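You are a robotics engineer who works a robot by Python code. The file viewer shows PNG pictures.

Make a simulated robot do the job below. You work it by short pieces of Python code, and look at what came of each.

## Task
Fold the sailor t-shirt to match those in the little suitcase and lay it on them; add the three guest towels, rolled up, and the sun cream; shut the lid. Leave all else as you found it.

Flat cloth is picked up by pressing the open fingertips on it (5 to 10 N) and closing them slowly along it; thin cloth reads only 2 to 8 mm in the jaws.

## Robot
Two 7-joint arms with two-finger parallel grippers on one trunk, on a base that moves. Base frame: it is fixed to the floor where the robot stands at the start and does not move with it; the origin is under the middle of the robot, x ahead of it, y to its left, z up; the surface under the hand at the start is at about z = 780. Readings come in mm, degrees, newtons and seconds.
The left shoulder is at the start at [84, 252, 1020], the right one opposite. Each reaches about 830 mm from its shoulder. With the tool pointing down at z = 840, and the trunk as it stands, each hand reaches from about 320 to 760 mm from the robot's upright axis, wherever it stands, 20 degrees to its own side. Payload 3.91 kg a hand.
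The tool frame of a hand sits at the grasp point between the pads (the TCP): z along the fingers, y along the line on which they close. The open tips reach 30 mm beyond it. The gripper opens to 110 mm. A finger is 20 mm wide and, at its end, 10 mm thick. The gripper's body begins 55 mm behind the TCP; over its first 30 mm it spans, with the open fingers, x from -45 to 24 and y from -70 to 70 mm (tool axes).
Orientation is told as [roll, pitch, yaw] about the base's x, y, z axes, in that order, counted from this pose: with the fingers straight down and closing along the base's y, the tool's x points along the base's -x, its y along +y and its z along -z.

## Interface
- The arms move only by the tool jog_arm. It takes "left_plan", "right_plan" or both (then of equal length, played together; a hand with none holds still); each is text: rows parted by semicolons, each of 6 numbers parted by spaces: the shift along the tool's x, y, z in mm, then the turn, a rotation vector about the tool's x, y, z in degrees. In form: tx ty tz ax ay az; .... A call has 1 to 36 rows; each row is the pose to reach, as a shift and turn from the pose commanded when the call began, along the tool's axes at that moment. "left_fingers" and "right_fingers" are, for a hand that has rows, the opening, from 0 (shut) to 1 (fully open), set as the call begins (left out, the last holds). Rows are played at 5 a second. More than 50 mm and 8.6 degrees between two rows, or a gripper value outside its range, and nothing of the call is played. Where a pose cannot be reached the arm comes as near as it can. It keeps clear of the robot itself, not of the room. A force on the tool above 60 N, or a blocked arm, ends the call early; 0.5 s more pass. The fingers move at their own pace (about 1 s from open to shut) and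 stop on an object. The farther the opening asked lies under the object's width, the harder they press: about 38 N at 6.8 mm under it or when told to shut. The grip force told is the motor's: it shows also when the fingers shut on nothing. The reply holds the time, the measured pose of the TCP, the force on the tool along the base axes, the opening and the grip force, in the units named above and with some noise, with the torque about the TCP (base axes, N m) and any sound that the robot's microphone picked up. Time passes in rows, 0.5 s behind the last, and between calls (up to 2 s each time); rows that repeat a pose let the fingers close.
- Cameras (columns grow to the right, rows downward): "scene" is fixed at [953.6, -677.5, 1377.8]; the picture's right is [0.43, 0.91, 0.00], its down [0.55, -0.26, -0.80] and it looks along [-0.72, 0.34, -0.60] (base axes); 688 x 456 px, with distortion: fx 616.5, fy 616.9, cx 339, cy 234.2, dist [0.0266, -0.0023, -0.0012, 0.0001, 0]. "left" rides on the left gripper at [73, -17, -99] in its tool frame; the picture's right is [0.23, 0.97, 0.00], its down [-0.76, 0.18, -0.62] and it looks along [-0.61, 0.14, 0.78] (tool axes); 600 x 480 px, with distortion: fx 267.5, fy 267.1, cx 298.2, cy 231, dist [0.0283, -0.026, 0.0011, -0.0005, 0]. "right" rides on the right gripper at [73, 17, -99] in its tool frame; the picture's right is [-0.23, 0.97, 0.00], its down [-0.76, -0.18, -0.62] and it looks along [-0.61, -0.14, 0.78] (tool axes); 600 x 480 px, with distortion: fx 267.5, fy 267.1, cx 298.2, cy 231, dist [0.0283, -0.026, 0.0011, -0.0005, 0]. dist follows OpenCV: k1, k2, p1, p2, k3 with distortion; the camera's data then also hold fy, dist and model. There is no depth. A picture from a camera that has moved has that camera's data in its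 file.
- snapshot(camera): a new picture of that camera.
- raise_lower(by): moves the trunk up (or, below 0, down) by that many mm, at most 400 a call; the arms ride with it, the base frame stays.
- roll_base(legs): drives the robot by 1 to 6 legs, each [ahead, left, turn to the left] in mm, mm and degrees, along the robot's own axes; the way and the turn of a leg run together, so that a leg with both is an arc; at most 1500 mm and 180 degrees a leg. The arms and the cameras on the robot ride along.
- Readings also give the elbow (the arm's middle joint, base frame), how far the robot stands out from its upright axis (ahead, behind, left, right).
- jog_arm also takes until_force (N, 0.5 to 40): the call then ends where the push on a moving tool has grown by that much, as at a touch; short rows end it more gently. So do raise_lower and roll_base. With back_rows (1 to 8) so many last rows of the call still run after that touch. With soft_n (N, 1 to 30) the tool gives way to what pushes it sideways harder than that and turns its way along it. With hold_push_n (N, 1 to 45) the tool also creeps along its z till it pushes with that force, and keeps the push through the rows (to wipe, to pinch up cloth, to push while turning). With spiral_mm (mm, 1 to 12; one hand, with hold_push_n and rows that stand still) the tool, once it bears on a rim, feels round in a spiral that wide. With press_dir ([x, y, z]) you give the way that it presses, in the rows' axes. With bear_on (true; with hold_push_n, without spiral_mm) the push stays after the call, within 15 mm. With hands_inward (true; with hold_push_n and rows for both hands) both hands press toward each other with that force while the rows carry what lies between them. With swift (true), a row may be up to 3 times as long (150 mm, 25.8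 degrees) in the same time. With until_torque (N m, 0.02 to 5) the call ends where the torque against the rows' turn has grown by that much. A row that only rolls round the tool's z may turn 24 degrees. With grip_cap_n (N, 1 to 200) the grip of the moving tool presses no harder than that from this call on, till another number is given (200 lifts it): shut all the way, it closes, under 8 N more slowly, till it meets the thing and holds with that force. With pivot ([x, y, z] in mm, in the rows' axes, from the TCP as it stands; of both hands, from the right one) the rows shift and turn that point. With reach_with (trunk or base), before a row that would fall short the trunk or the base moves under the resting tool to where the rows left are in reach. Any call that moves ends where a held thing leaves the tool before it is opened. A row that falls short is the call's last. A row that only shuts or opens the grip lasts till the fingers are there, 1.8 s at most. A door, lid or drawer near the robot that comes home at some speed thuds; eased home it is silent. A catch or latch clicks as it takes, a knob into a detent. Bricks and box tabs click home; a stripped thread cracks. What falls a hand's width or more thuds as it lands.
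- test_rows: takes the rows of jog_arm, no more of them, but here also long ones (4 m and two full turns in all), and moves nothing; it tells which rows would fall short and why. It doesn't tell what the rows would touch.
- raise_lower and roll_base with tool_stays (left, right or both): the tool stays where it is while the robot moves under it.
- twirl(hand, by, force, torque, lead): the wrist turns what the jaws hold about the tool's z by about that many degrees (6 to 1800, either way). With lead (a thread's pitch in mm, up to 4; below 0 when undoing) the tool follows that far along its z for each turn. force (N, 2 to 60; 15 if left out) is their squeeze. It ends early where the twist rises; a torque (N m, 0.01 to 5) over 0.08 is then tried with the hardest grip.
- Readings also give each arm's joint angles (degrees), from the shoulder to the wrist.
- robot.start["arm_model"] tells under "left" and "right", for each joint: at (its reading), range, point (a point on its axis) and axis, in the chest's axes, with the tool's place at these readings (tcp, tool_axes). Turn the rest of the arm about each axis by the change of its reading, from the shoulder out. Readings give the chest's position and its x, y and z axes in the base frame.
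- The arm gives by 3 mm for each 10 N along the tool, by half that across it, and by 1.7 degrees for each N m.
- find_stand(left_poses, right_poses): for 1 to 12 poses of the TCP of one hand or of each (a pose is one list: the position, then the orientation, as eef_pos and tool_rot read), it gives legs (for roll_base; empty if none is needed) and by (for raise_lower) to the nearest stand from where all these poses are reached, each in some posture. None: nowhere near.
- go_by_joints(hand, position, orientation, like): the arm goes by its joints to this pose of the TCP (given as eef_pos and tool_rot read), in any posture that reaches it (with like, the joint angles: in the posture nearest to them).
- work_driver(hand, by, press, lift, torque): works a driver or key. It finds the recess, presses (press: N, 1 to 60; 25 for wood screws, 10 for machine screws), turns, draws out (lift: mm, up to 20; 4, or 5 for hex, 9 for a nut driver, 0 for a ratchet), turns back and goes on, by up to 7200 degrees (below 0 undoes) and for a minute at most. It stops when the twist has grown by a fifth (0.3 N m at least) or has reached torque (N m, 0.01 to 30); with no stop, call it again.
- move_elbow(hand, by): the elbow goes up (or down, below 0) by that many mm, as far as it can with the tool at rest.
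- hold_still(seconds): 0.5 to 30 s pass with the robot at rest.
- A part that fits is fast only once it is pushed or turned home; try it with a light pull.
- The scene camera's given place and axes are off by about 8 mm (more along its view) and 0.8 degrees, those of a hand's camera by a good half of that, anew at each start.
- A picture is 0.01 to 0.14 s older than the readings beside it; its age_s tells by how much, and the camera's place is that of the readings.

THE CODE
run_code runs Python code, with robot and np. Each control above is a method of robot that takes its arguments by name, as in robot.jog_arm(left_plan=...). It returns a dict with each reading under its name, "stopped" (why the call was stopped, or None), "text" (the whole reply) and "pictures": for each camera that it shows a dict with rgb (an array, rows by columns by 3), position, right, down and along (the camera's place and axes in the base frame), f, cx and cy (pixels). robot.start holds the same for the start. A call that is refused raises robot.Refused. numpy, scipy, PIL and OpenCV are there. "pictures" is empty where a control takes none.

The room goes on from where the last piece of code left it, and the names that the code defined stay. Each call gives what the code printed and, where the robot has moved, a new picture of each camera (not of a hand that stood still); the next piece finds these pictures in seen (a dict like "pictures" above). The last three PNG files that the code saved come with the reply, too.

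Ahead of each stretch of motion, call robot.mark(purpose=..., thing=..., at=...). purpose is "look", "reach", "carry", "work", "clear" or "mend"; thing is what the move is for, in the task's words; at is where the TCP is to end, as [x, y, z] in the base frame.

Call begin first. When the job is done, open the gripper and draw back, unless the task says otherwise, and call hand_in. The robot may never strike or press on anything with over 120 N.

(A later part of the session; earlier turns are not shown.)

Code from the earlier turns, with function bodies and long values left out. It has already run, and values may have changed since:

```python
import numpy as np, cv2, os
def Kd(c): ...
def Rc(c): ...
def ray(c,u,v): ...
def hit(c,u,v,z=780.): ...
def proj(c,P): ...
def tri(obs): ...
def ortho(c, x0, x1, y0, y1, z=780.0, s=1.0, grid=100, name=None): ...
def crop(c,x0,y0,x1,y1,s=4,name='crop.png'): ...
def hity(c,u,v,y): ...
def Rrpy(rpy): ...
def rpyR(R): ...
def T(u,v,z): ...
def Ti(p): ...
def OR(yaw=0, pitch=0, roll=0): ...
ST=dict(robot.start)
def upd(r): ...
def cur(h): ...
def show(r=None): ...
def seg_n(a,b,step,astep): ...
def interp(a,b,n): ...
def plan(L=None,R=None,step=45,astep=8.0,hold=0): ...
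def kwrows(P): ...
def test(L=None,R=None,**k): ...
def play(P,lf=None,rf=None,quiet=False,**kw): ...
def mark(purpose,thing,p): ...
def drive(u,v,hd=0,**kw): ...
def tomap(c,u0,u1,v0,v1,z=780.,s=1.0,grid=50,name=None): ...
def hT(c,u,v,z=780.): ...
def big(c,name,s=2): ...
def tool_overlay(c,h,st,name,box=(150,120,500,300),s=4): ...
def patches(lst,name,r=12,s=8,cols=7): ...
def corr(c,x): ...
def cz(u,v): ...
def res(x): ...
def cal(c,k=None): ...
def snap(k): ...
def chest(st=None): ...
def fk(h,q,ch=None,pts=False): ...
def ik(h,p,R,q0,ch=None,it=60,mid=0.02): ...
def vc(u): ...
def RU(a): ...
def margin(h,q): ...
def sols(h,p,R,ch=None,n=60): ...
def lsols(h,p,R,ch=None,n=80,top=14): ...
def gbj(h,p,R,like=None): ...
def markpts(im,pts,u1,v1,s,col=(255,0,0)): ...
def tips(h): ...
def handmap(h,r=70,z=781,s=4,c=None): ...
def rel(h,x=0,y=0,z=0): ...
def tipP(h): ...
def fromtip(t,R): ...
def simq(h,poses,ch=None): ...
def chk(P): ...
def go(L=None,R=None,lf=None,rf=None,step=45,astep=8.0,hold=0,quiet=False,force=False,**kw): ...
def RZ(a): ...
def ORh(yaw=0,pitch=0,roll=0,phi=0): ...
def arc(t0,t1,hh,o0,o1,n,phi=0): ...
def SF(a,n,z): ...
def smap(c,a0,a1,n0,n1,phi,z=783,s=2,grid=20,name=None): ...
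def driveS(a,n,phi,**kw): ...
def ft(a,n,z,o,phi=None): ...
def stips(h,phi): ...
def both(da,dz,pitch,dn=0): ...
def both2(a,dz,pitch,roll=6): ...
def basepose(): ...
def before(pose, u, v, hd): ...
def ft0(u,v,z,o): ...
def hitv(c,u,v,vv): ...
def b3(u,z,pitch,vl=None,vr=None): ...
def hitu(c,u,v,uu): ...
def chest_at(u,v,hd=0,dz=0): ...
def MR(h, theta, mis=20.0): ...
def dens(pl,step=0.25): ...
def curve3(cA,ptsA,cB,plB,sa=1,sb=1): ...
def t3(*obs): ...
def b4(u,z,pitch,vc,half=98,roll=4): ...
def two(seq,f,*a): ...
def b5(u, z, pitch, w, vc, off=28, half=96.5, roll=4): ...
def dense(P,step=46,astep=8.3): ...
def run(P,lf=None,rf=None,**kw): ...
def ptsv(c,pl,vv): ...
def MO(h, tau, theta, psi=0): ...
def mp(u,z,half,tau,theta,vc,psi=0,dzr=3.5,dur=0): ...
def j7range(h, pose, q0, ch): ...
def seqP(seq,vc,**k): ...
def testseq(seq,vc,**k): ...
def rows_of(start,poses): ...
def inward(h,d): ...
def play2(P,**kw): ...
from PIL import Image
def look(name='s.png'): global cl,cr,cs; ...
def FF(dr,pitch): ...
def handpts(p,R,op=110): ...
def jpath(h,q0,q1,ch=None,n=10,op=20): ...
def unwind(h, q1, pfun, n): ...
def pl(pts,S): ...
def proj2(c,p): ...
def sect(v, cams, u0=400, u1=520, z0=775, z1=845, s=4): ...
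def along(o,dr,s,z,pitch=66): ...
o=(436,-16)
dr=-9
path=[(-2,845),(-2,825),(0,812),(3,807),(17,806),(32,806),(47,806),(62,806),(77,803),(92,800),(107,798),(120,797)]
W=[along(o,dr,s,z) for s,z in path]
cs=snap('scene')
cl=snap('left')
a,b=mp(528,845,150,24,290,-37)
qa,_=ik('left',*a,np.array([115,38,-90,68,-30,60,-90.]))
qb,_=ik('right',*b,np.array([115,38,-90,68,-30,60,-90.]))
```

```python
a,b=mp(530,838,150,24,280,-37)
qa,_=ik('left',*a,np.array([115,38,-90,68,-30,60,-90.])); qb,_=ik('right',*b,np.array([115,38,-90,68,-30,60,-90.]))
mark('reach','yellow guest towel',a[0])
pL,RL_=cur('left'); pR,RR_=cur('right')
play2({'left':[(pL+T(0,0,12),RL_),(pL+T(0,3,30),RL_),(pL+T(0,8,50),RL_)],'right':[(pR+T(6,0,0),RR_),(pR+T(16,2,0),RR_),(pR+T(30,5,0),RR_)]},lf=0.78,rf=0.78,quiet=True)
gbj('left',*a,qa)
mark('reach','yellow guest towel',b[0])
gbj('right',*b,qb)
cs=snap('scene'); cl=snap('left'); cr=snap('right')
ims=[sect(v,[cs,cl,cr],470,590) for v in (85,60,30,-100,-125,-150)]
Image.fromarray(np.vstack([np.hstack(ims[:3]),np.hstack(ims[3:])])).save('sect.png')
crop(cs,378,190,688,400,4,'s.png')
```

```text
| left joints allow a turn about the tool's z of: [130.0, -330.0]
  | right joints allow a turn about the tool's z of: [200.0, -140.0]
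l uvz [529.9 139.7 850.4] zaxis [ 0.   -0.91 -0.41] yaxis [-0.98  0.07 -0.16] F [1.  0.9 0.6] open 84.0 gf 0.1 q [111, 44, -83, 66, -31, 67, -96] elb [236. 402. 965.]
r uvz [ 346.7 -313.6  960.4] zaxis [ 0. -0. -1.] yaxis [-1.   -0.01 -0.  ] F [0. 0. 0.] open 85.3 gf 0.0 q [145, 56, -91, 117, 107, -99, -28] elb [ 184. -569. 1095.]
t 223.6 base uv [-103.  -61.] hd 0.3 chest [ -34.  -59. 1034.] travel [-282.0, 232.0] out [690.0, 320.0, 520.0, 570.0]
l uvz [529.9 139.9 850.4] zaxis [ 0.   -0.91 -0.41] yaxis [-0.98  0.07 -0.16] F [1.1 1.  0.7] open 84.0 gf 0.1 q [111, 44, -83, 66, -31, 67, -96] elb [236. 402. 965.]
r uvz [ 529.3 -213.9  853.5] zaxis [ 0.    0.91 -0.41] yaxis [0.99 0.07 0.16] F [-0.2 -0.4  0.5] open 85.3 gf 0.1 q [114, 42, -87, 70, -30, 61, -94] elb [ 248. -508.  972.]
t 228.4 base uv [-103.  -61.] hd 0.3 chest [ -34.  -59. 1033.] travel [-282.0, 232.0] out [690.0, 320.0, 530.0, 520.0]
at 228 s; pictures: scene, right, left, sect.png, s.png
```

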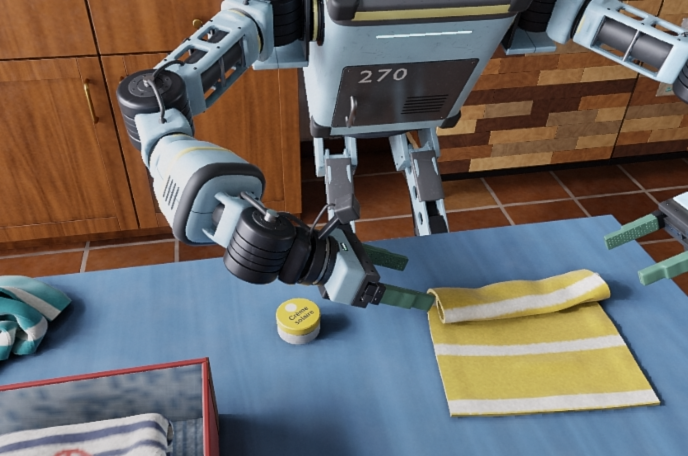

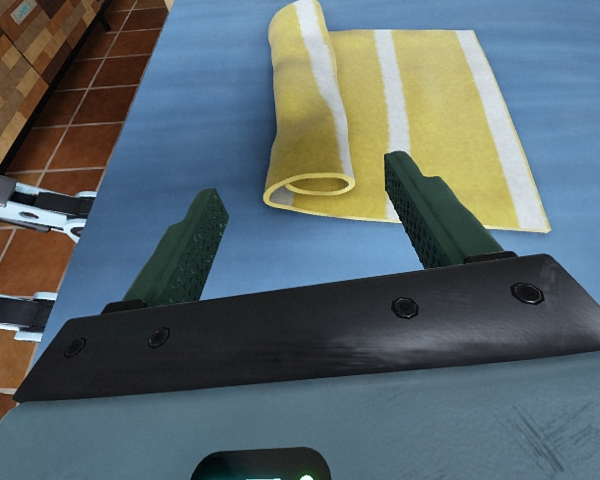

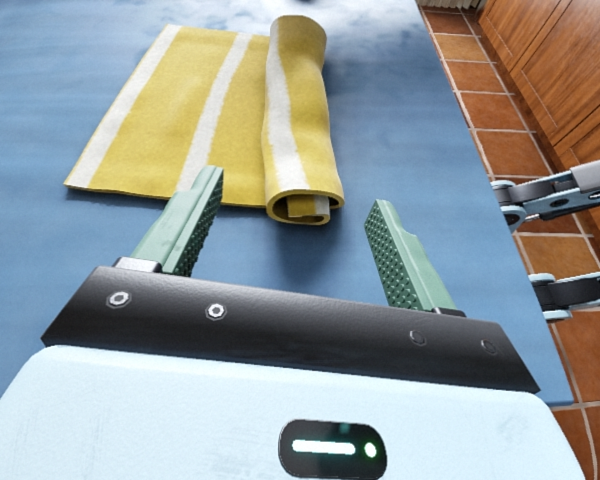

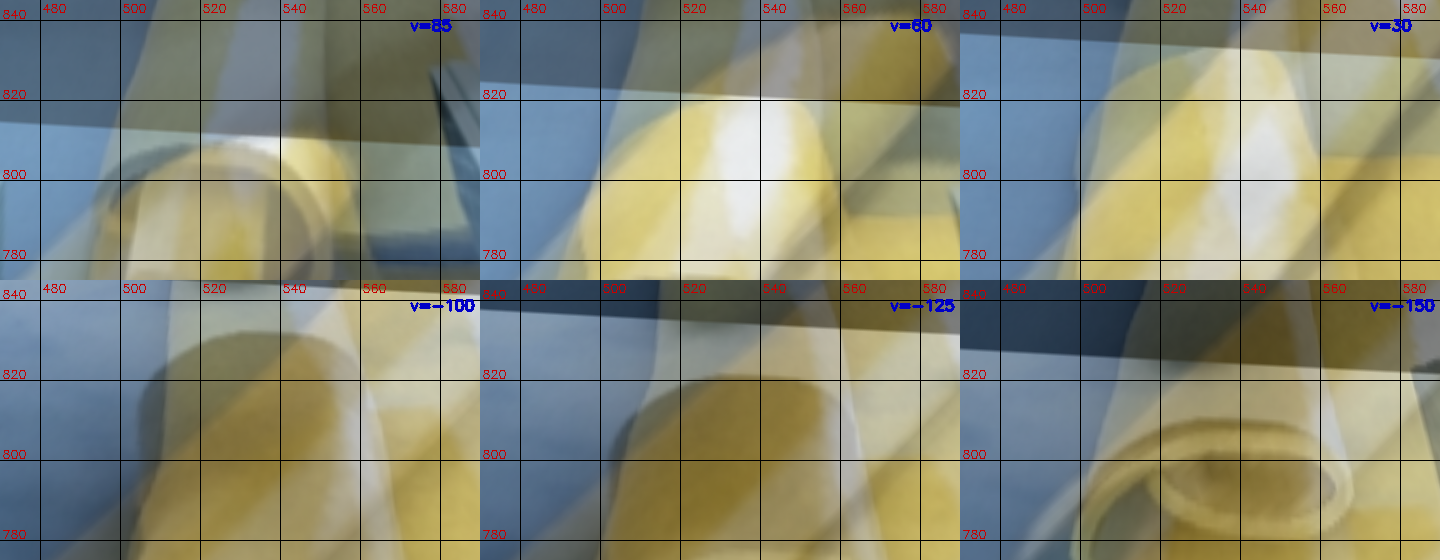

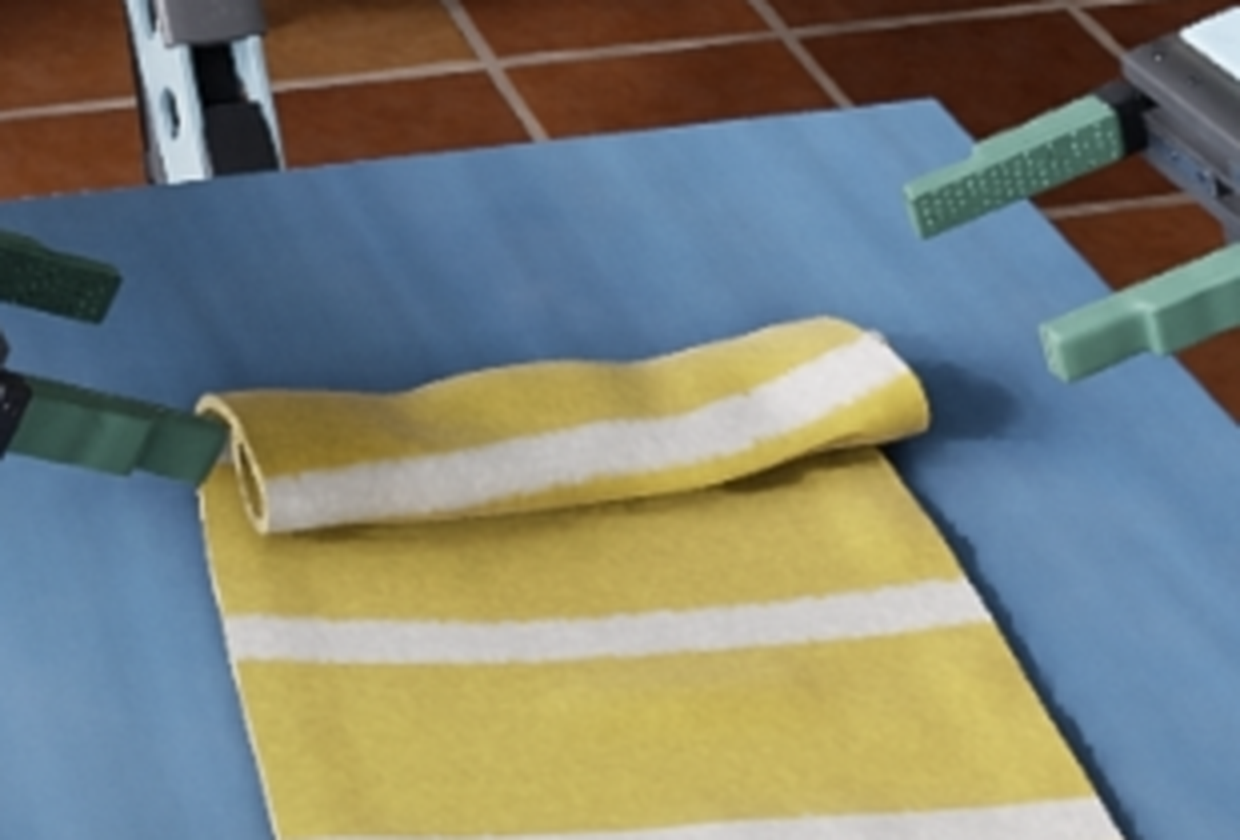

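```python
def mp2(tl,tr,tau,thl,thr=None,dzr=3.5):
    thr=thl if thr is None else thr
    return fromtip(tl,MO('left',tau,thl)),fromtip((tr[0],tr[1],tr[2]+dzr),MO('right',tau,thr))
def P2(rows):
    L_,R_=zip(*[mp2(*r) for r in rows]); return {'left':list(L_),'right':list(R_)}
rows=[((527,92,822),(533,-168,822),24,278),((526,70,806),(533,-148,806),24,276),((526,54,797),(533,-134,797),24,276),((526,48,795),(533,-130,795),24,276)]
P=P2(rows)
mark('reach','yellow guest towel',(P['left'][-1][0]+P['right'][-1][0])/2)
r=run(P)
cs=snap('scene'); cl=snap('left'); cr=snap('right')
```

```text
| left joints allow a turn about the tool's z of: [90.0, -300.0]
  | right joints allow a turn about the tool's z of: [300.0, -90.0]
l uvz [526.   75.5 806.8] zaxis [-0.   -0.92 -0.4 ] yaxis [-0.99  0.05 -0.09] F [1.  0.9 0.5] open 84.0 gf 0.2 q [107, 38, -84, 68, -33, 59, -93] elb [251. 374. 941.]
r uvz [ 533.5 -157.7  810.6] zaxis [-0.    0.91 -0.41] yaxis [0.99 0.05 0.1 ] F [-0.4 -0.1  0.2] open 85.3 gf 0.3 q [110, 34, -88, 67, -31, 55, -92] elb [ 266. -472.  948.]
t 229.6 base uv [-103.  -61.] hd 0.3 chest [ -34.  -59. 1033.] travel [-282.0, 232.0] out [690.0, 320.0, 500.0, 480.0]
at 230 s; pictures: scene, right, left
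```

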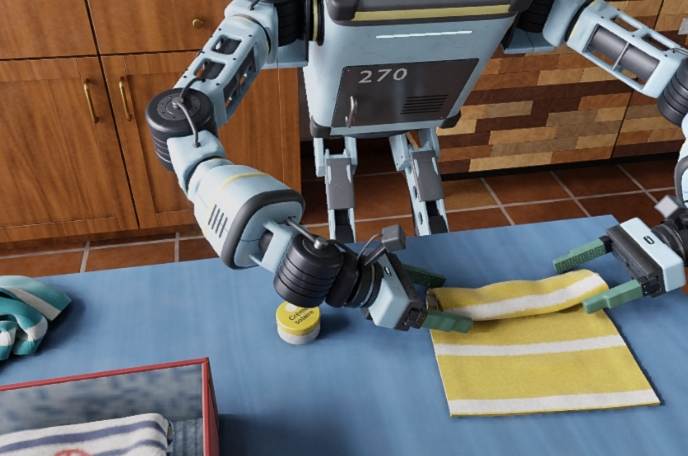

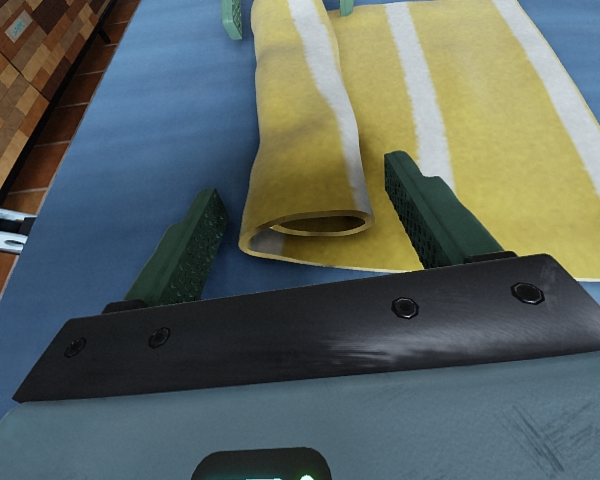

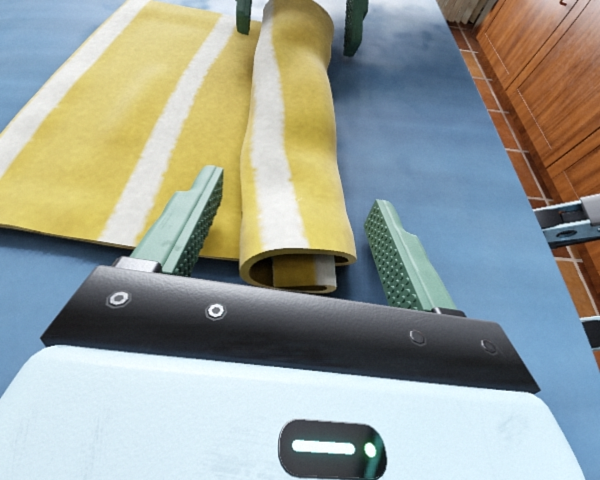

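```python
rows=[((526,48,795+d),(533,-130,795+d),24,276) for d in (0,0,0.5,2,5,8,11,13,14)]
r=play2(P2(rows),lf=0,rf=0,grip_cap_n=15)
cs=snap('scene'); cl=snap('left'); cr=snap('right')
crop(cs,378,190,688,400,4,'s.png')
```

```text
| left joints allow a turn about the tool's z of: [90.0, -300.0]
  | right joints allow a turn about the tool's z of: [300.0, -90.0]
l uvz [526.3  75.8 821.7] zaxis [-0.   -0.91 -0.41] yaxis [-0.99  0.04 -0.09] F [1.  0.8 0.6] open 40.1 gf 0.0 q [109, 38, -84, 69, -34, 59, -91] elb [251. 377. 949.]
r uvz [ 532.6 -157.4  825.4] zaxis [ 0.    0.91 -0.41] yaxis [0.99 0.04 0.1 ] F [-0.5 -0.1  0.5] open 41.5 gf 0.1 q [111, 35, -88, 68, -31, 55, -90] elb [ 266. -477.  956.]
t 231.9 base uv [-103.  -61.] hd 0.3 chest [ -34.  -59. 1033.] travel [-282.0, 232.0] out [690.0, 320.0, 500.0, 480.0]
at 232 s; pictures: scene, right, left, s.png
```

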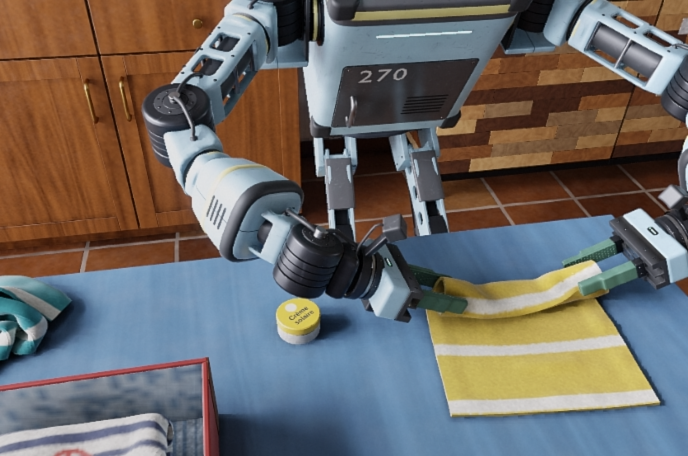

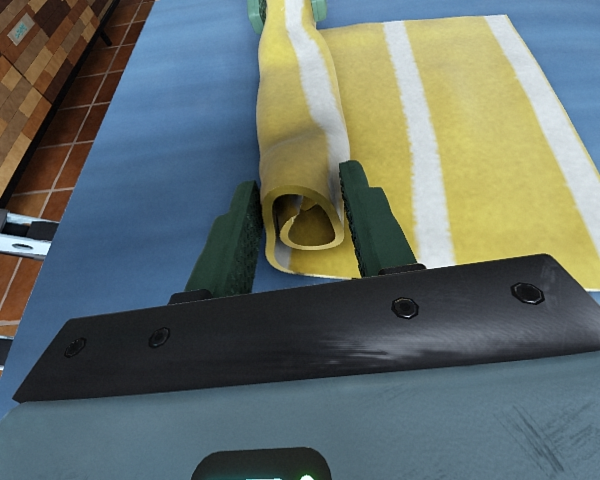

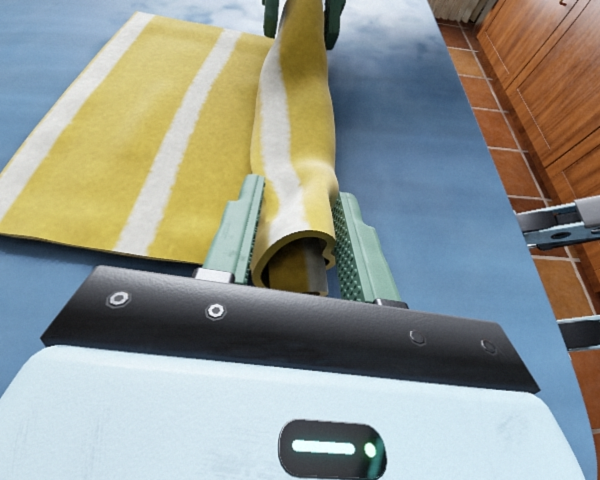

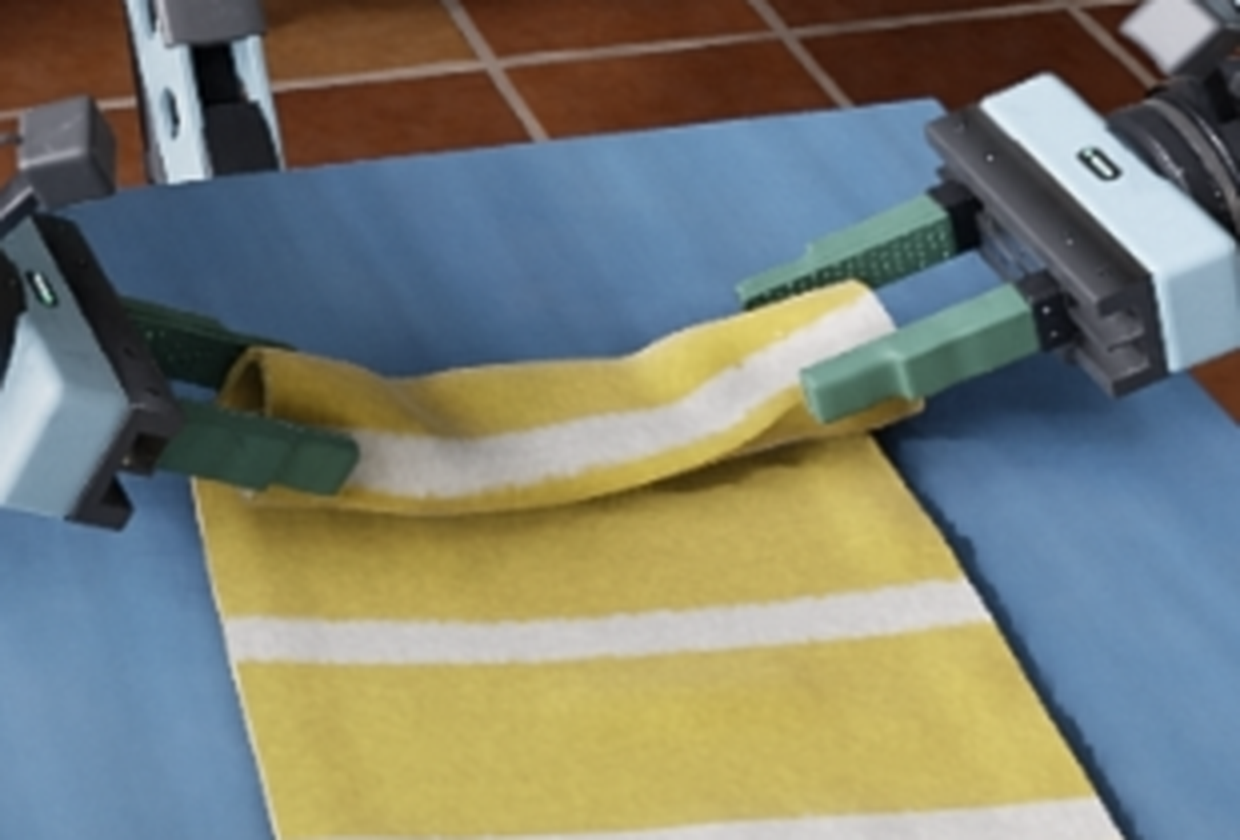

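```python
r=upd(robot.hold_still(seconds=0.5)); show(r)
cs=snap('scene'); cl=snap('left'); cr=snap('right')
crop(cs,378,190,688,400,4,'s.png')
Image.fromarray(np.hstack([cl['rgb'][:330,130:480],cr['rgb'][:330,130:480]])).resize((1400,660),Image.LANCZOS).save('lr.png')
```

```text
l uvz [526.3  75.8 821.7] zaxis [-0.   -0.91 -0.41] yaxis [-0.99  0.05 -0.09] F [1.  0.7 0.6] open 28.6 gf 0.1 q [109, 38, -84, 69, -34, 59, -91] elb [251. 377. 949.]
r uvz [ 532.6 -157.4  825.5] zaxis [-0.    0.91 -0.41] yaxis [0.99 0.04 0.1 ] F [-0.6 -0.2  0.5] open 29.9 gf 0.1 q [111, 35, -88, 69, -31, 55, -90] elb [ 266. -477.  956.]
t 232.4 base uv [-103.  -61.] hd 0.3 chest [ -34.  -59. 1033.] travel [-282.0, 232.0] out [690.0, 320.0, 500.0, 480.0]
at 233 s; pictures: scene, right, left, s.png, lr.png
```

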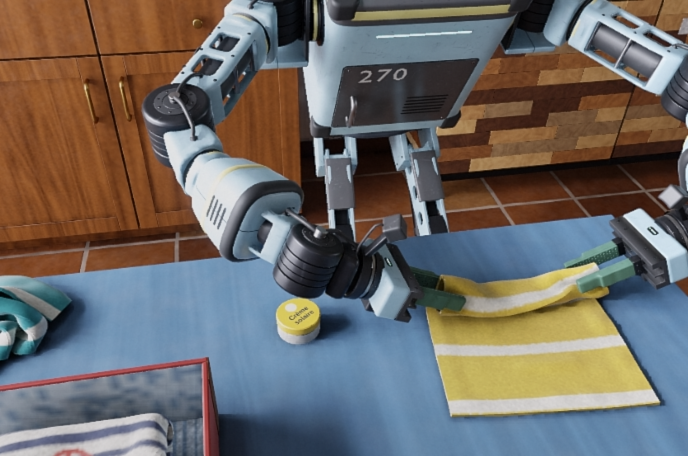

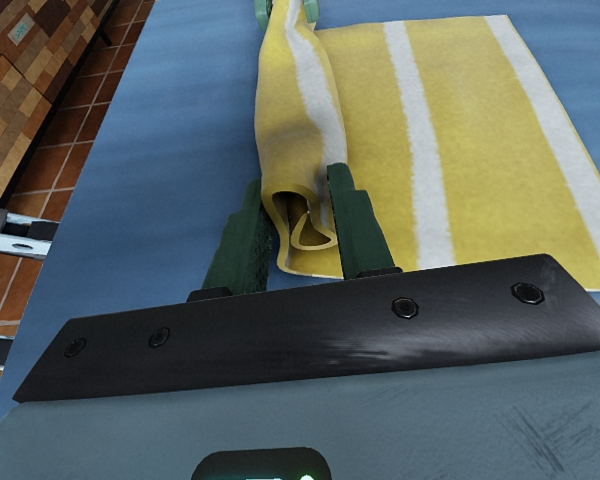

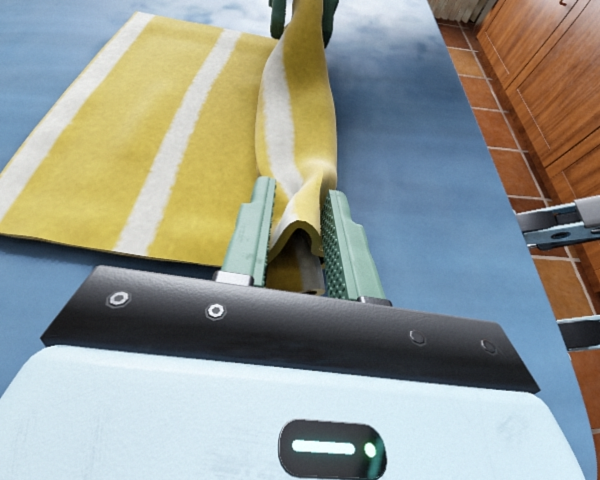

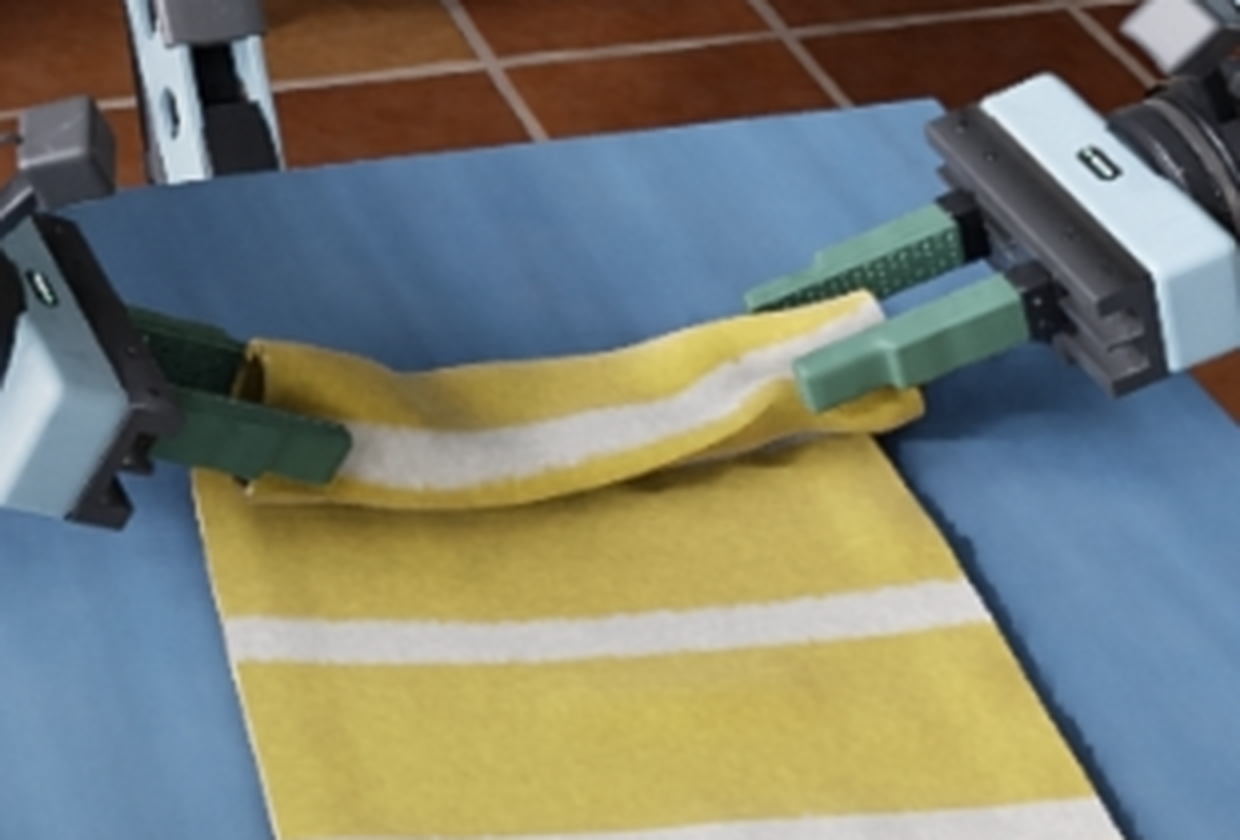

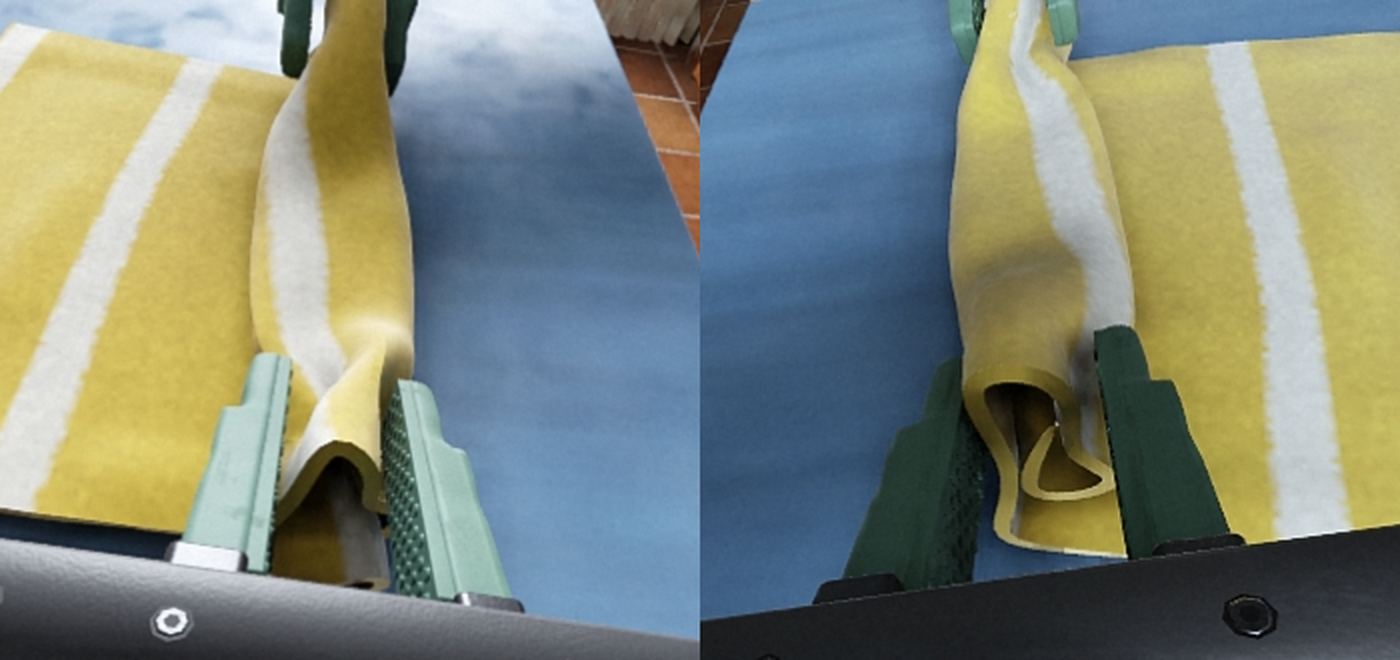

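```python
rows=[((526,48,795+d),(533,-130,795+d),24,276) for d in (9,6,6,6)]
r=play2(P2(rows),lf=0,rf=0,grip_cap_n=30)
cs=snap('scene'); cl=snap('left'); cr=snap('right')
def lr(name='lr.png',y1=330): Image.fromarray(np.hstack([cl['rgb'][:y1,130:480],cr['rgb'][:y1,130:480]])).resize((1400,2*y1),Image.LANCZOS).save(name)
lr()
```

```text
| left joints allow a turn about the tool's z of: [90.0, -300.0]
  | right joints allow a turn about the tool's z of: [300.0, -90.0]
l uvz [526.   74.4 816.2] zaxis [ 0.   -0.92 -0.39] yaxis [-0.99  0.04 -0.1 ] F [ 1.2 -0.4  6.6] open 10.2 gf 24.0 q [107, 38, -83, 69, -33, 58, -92] elb [249. 377. 942.]
r uvz [ 533.1 -156.6  818.6] zaxis [-0.    0.91 -0.4 ] yaxis [0.99 0.04 0.1 ] F [-0.4  0.5  3.6] open 8.8 gf 25.7 q [110, 34, -87, 68, -31, 56, -91] elb [ 266. -473.  951.]
t 234.0 base uv [-103.  -61.] hd 0.3 chest [ -35.  -59. 1034.] travel [-282.0, 232.0] out [690.0, 320.0, 500.0, 480.0]
at 234 s; pictures: scene, right, left, lr.png
```

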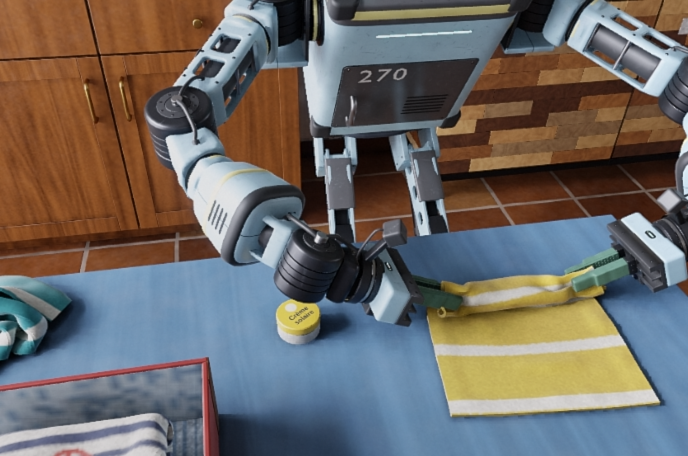

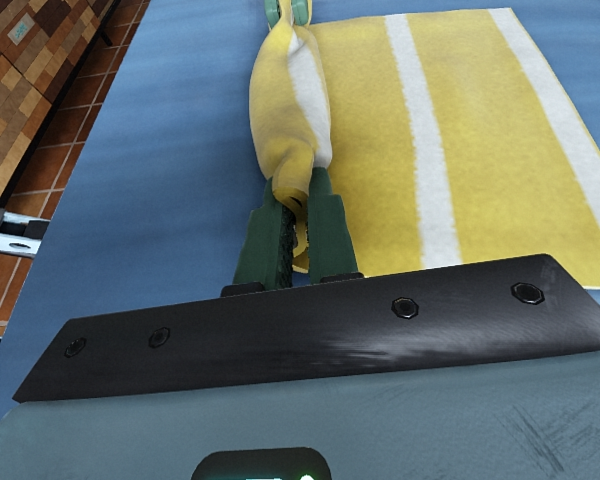

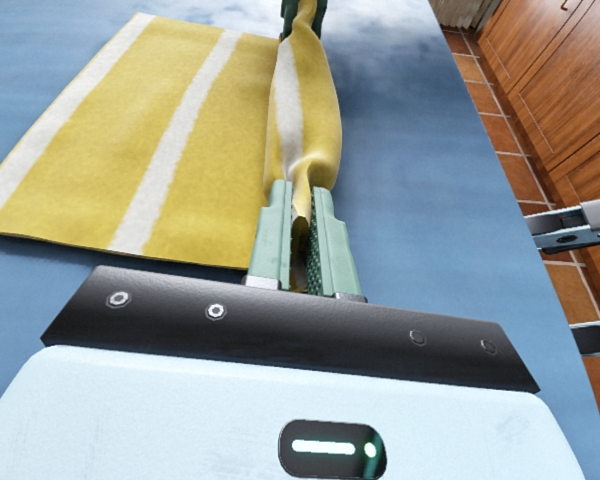

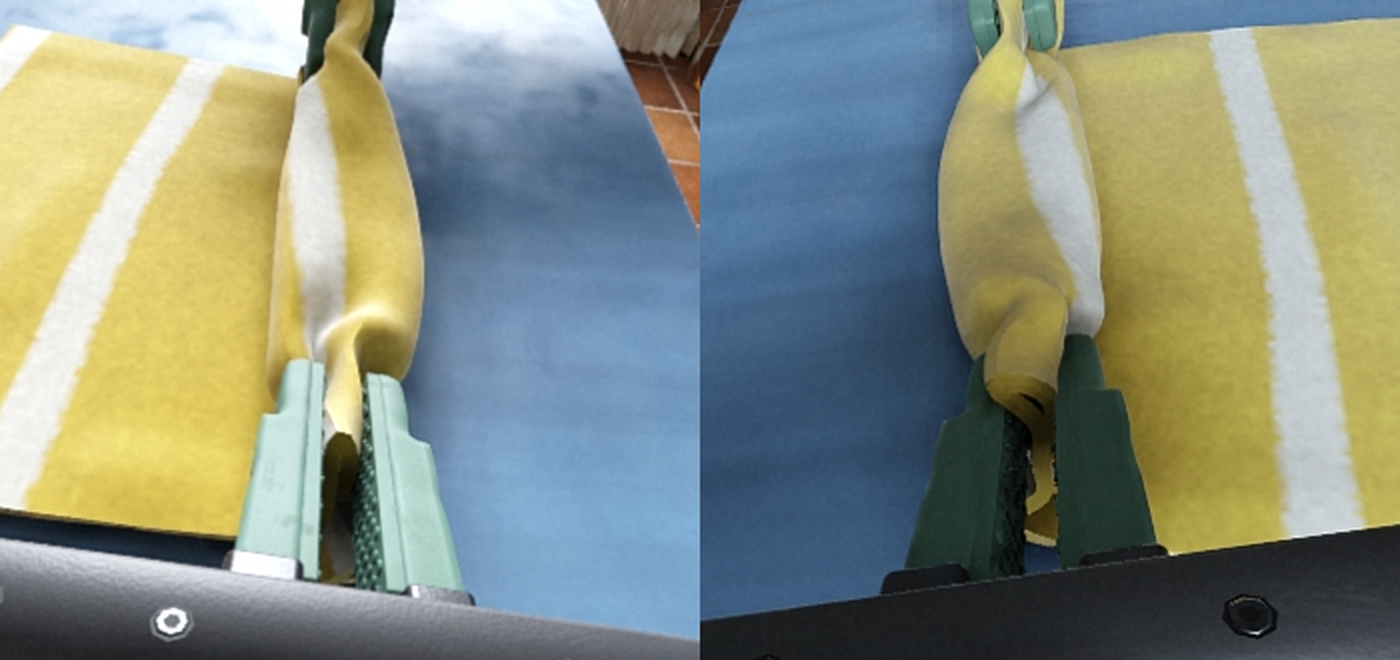

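```python
rows=[]
n=32
for i in range(1,n+1):
    s=i/n; th=276-251*s if i>0 else 276
    z=np.interp(i,[0,2,5,10,16,32],[801,825,858,895,910,910]); tau=np.interp(i,[0,2,10,24,32],[24,24,10,8,14])
    du=np.interp(i,[0,10],[3.5,0]); u=np.interp(i,[0,10,32],[529.5,545,550])
    rows.append(((u-du,49,z),(u+du,-130,z),tau,th))
P=P2(rows)
print([int(handpts(*x,10)[:,2].min()) for x in P['left']])
mark('work','yellow guest towel',(P['left'][-1][0]+P['right'][-1][0])/2)
r=play2(P)
cs=snap('scene'); cl=snap('left'); cr=snap('right')
crop(cs,378,150,688,360,4,'s.png'); lr()
```

```text
[803, 808, 808, 810, 813, 813, 815, 819, 824, 830, 836, 843, 845, 846, 848, 851, 853, 857, 854, 851, 845, 841, 839, 838, 842, 846, 853, 858, 863, 861, 859, 859]
  | left joints allow a turn about the tool's z of: [340.0, -40.0]
  | right joints allow a turn about the tool's z of: [40.0, -350.0]
l uvz [550.1  77.5 914.3] zaxis [ 0.   -0.97 -0.26] yaxis [ 0.42  0.23 -0.88] F [1.1 0.8 0.6] open 5.1 gf 27.8 q [135, 33, -124, 64, 16, 63, 139] elb [ 272.  353. 1061.]
r uvz [ 549.7 -160.   918.4] zaxis [ 0.    0.97 -0.25] yaxis [-0.42  0.23  0.88] F [-0.1 -0.1  0.4] open 7.5 gf 30.1 q [136, 30, -125, 66, 18, 59, 138] elb [ 281. -457. 1067.]
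t 241.1 base uv [-103.  -61.] hd 0.3 chest [ -34.  -59. 1034.] travel [-282.0, 232.0] out [700.0, 320.0, 490.0, 480.0]
at 241 s; pictures: scene, right, left, s.png, lr.png
```

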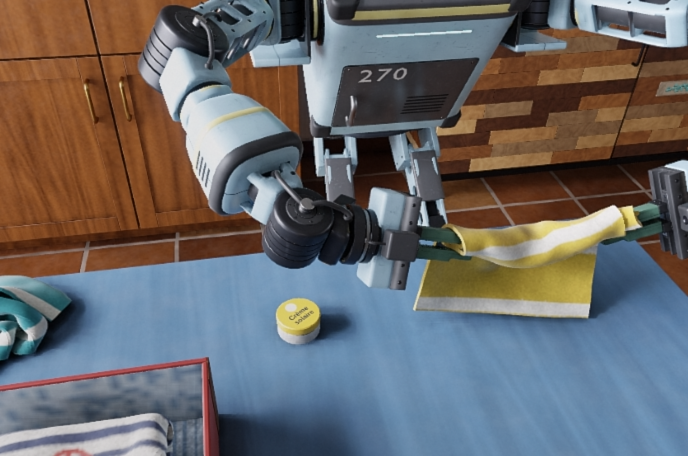

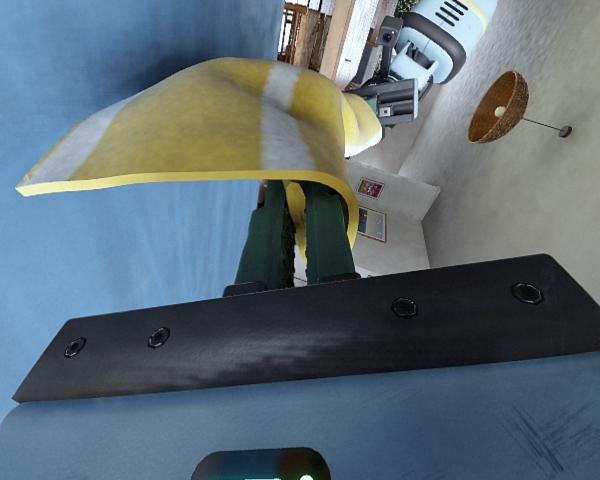

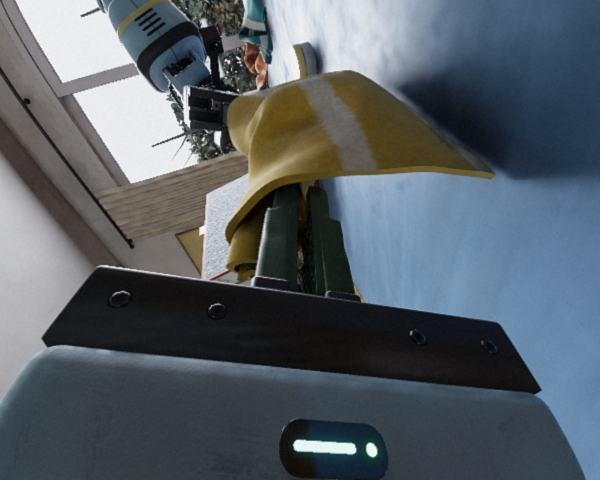

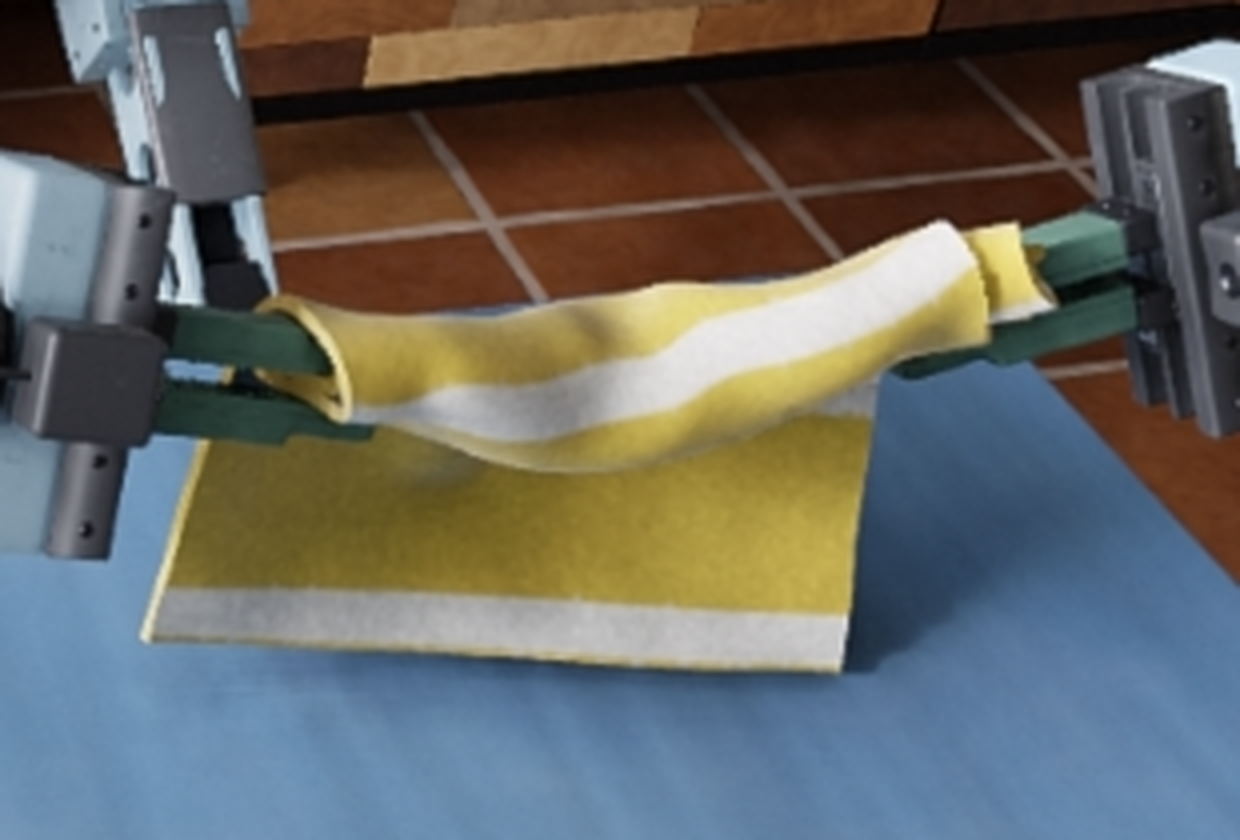

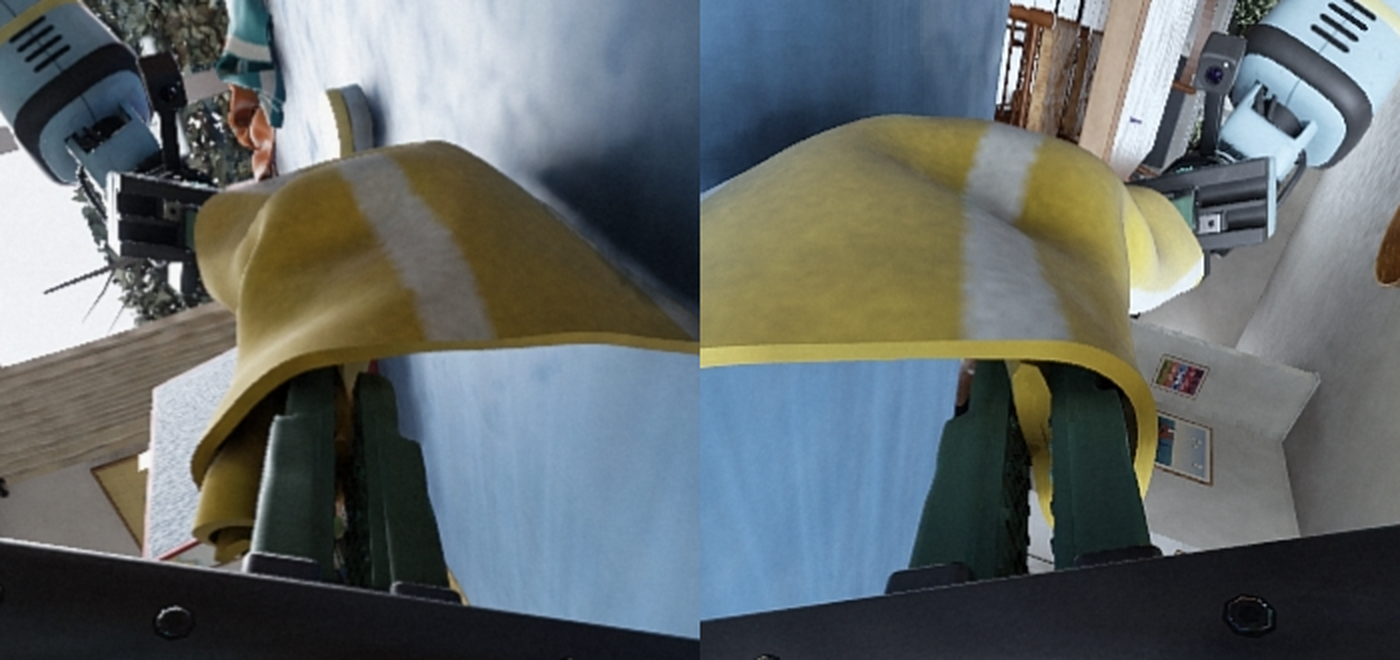

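```python
def mp3(u,z,tau,psi,th,vl=49,vr=-130,dth=0):
    return fromtip((u,vl,z),MO('left',tau,th,psi)),fromtip((u,vr,z+3.5),MO('right',tau,th+dth,psi))
def P3(rows,**k):
    L_,R_=zip(*[mp3(*r,**k) for r in rows]); return {'left':list(L_),'right':list(R_)}
def keyrows(keys,ns):
    out=[]
    for a,b,n in zip(keys[:-1],keys[1:],ns):
        a=np.array(a,float);b=np.array(b,float); out+=[tuple(a+(b-a)*(i+1)/n) for i in range(n)]
    return out
def tst(P):
    t=robot.test_rows(**kwrows(P))['text']; return t[:420].replace('\n',' | ')
for u in (550,450,380):
  for tau,psi in [(14,20),(14,30),(14,40),(25,25),(25,35)]:
    x=mp3(u,910,tau,psi,0)[0]; q,e=ik('left',*x,np.array(ST['left_joint angles'])); 
    p=x[0]-x[1][:,2]*200
    # smallest wrist bend over the elbow swivel
    best=min((abs(qq[5]),qq.round().tolist()) for qq in sols('left',*x,None,16))
    print(u,tau,psi,q.round(),round(best[0]),best[1])
```

```text
550 14 20 [ 142.   43. -127.   88.   28.   32.  156.] 30 [135.0, 46.0, -116.0, 88.0, 12.0, 30.0, 168.0]
550 14 30 [ 139.   47. -121.   98.   33.   15.  150.] 15 [-59.0, 129.0, 85.0, 98.0, -31.0, 15.0, -155.0]
550 14 40 [ 126.   52. -103.  105.   37.   -4.  142.] 4 [-49.0, 129.0, 70.0, 105.0, -11.0, -4.0, -167.0]
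550 25 25 [ 153.   38. -137.   93.   24.   23.  168.] 23 [-27.0, 142.0, 43.0, 93.0, 24.0, 23.0, 168.0]
550 25 35 [ 153.   41. -134.  101.   29.    8.  166.] 7 [148.0, 44.0, -126.0, 101.0, 159.0, -7.0, 32.0]
450 14 20 [ 146.   56. -128.  113.   28.   19.  150.] 17 [137.0, 59.0, -116.0, 113.0, 7.0, 17.0, 168.0]
450 14 30 [ 135.   61. -113.  121.   34.    1.  143.] 1 [-47.0, 119.0, 68.0, 121.0, 8.0, 1.0, 168.0]
450 14 40 [112.  63. -87. 128.  28. -18. 145.] 16 [-55.0, 118.0, 77.0, 128.0, 10.0, -16.0, 166.0]
450 25 25 [ 160.   50. -139.  117.   24.   10.  164.] 10 [160.0, 50.0, -138.0, 117.0, 19.0, 10.0, 168.0]
450 25 35 [ 156.   54. -132.  124.   30.   -7.  160.] 6 [-20.0, 129.0, 43.0, 124.0, -2.0, -6.0, -166.0]
380 14 20 [ 147.   65. -129.  128.   27.   11.  147.] 10 [145.0, 66.0, -126.0, 128.0, -160.0, -10.0, -27.0]
380 14 30 [ 126.   70. -105.  135.   30.   -7.  142.] 6 [-46.0, 111.0, 67.0, 135.0, 5.0, -6.0, 168.0]
Traceback (most recent call last):
  File "code109", line 17, in <module>
    best=min((abs(qq[5]),qq.round().tolist()) for qq in sols('left',*x,None,16))
ValueError: min() iterable argument is empty
at 241 s; pictures: none, as the robot has not moved
```

```python
k0=(550,910,14,0,25)
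C={
'plain':([k0,(550,910,14,0,-155)],[23]),
'A':([k0,(500,915,14,34,-5),(500,915,14,34,-60),(500,915,14,15,-100),(520,915,14,0,-155)],[6,7,6,8]),
'B':([k0,(500,915,14,34,-5),(500,915,14,34,-140),(520,915,14,0,-155)],[6,17,5]),
'C':([k0,(460,915,14,22,-5),(460,915,14,28,-100),(460,915,20,10,-140),(460,915,30,0,-155)],[6,12,6,4]),
'D':([k0,(460,915,14,15,-5),(460,915,14,20,-100),(460,915,20,10,-140),(460,915,30,0,-155)],[6,12,6,4]),
'E':([k0,(480,915,5,25,0),(480,915,5,36,-10),(480,915,14,40,-20),(480,915,14,25,-30),(480,915,14,0,-40),(480,915,20,0,-155)],[6,2,2,3,4,15]),
}
for k,(keys,ns) in C.items(): print(k,tst(P3(keyrows(keys,ns))))
```

```text
plain left hand would fall short: row 7, 8, 9, 10, 11, 12, 13, 14, 15, 16, 17, 18, 19, 20, 21, 22, 23 (row 7: joint 3, 7 at its end (1 is at the shoulder); short by 2.0 mm and 9.0 degrees; another posture of the arm reaches the last pose; with reach_with the robot looks for a place from which the rows are in reach) | right hand would fall short: row 7, 8, 9, 10, 11, 12, 13, 14, 15, 16, 17, 18, 19, 20, 21, 22, 23 (row 7: join
A left hand would fall short: row 15, 16, 17, 18, 19, 20, 21, 22, 23, 24, 25, 26, 27 (row 15: joint 3, 7 at its end (1 is at the shoulder); short by 3.0 mm and 7.0 degrees; another posture of the arm reaches the last pose; with reach_with the robot looks for a place from which the rows are in reach)
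B right hand would fall short: row 22, 23, 24, 25, 26, 27, 28 (row 22: the arm would meet the robot's body; short by 0.0 mm and 7.0 degrees; another posture of the arm reaches the last pose; with reach_with the robot looks for a place from which the rows are in reach)
C left hand would fall short: row 14, 15, 16, 17, 18, 19, 20, 21, 22, 23, 24, 25, 26, 27, 28 (row 14: joint 3, 7 at its end (1 is at the shoulder); short by 2.0 mm and 8.0 degrees; another posture of the arm reaches the last pose; with reach_with the robot looks for a place from which the rows are in reach) | right hand would fall short: row 16 (row 16: joint 3, 7 at its end (1 is at the shoulder); short by 2.0 mm and 8.
D left hand would fall short: row 11, 12, 13, 14, 15, 16, 17, 18, 19, 20, 21, 22, 23, 24, 25, 26, 27, 28 (row 11: joint 3, 7 at its end (1 is at the shoulder); short by 1.0 mm and 5.0 degrees; another posture of the arm reaches the last pose; with reach_with the robot looks for a place from which the rows are in reach) | right hand would fall short: row 12, 13, 14, 15, 16, 17, 18, 19, 20, 21, 22, 23, 24, 25, 26, 27, 28 (
E every row is in reach
at 241 s; pictures: scene
```

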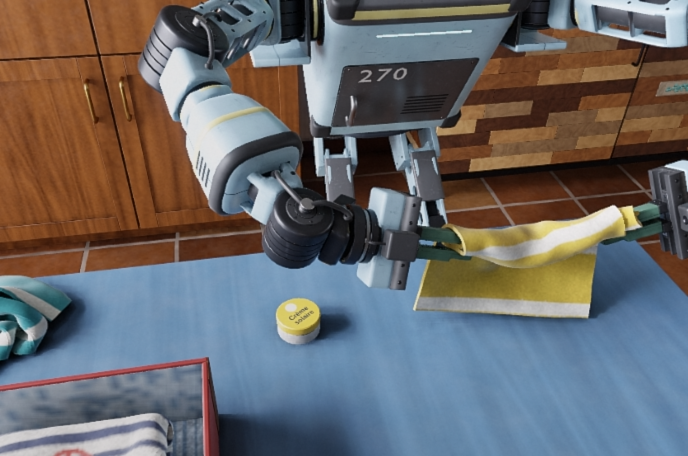

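```python
keys,ns=C['E']
P=P3(keyrows(keys,ns))
print([int(handpts(*x,10)[:,2].min()) for x in P['left']])
mark('work','yellow guest towel',(P['left'][-1][0]+P['right'][-1][0])/2)
r=play2(P)
cs=snap('scene'); cl=snap('left'); cr=snap('right')
crop(cs,340,130,650,340,4,'s.png'); lr()
```

```text
[857, 855, 854, 853, 852, 852, 849, 845, 850, 856, 855, 855, 854, 854, 854, 855, 855, 858, 862, 867, 874, 882, 891, 892, 884, 878, 873, 869, 866, 865, 865, 866]
  | left joints allow a turn about the tool's z of: [360.0, -10.0]
  | right joints allow a turn about the tool's z of: [10.0, -360.0]
l uvz [479.4  77.6 924.3] zaxis [-0.   -0.94 -0.34] yaxis [-0.42 -0.31  0.85] F [1.1 0.4 0.6] open 5.1 gf 27.3 q [113, 48, -78, 88, 146, -56, 173] elb [221. 423. 980.]
r uvz [ 480.7 -158.4  928.5] zaxis [-0.    0.94 -0.34] yaxis [ 0.42 -0.31 -0.85] F [-0.3  0.6  0. ] open 5.8 gf 31.9 q [118, 46, -85, 89, 149, -50, 173] elb [ 237. -527.  996.]
t 248.3 base uv [-103.  -61.] hd 0.3 chest [ -34.  -59. 1034.] travel [-282.0, 232.0] out [680.0, 320.0, 550.0, 540.0]
at 249 s; pictures: scene, right, left, s.png, lr.png
```

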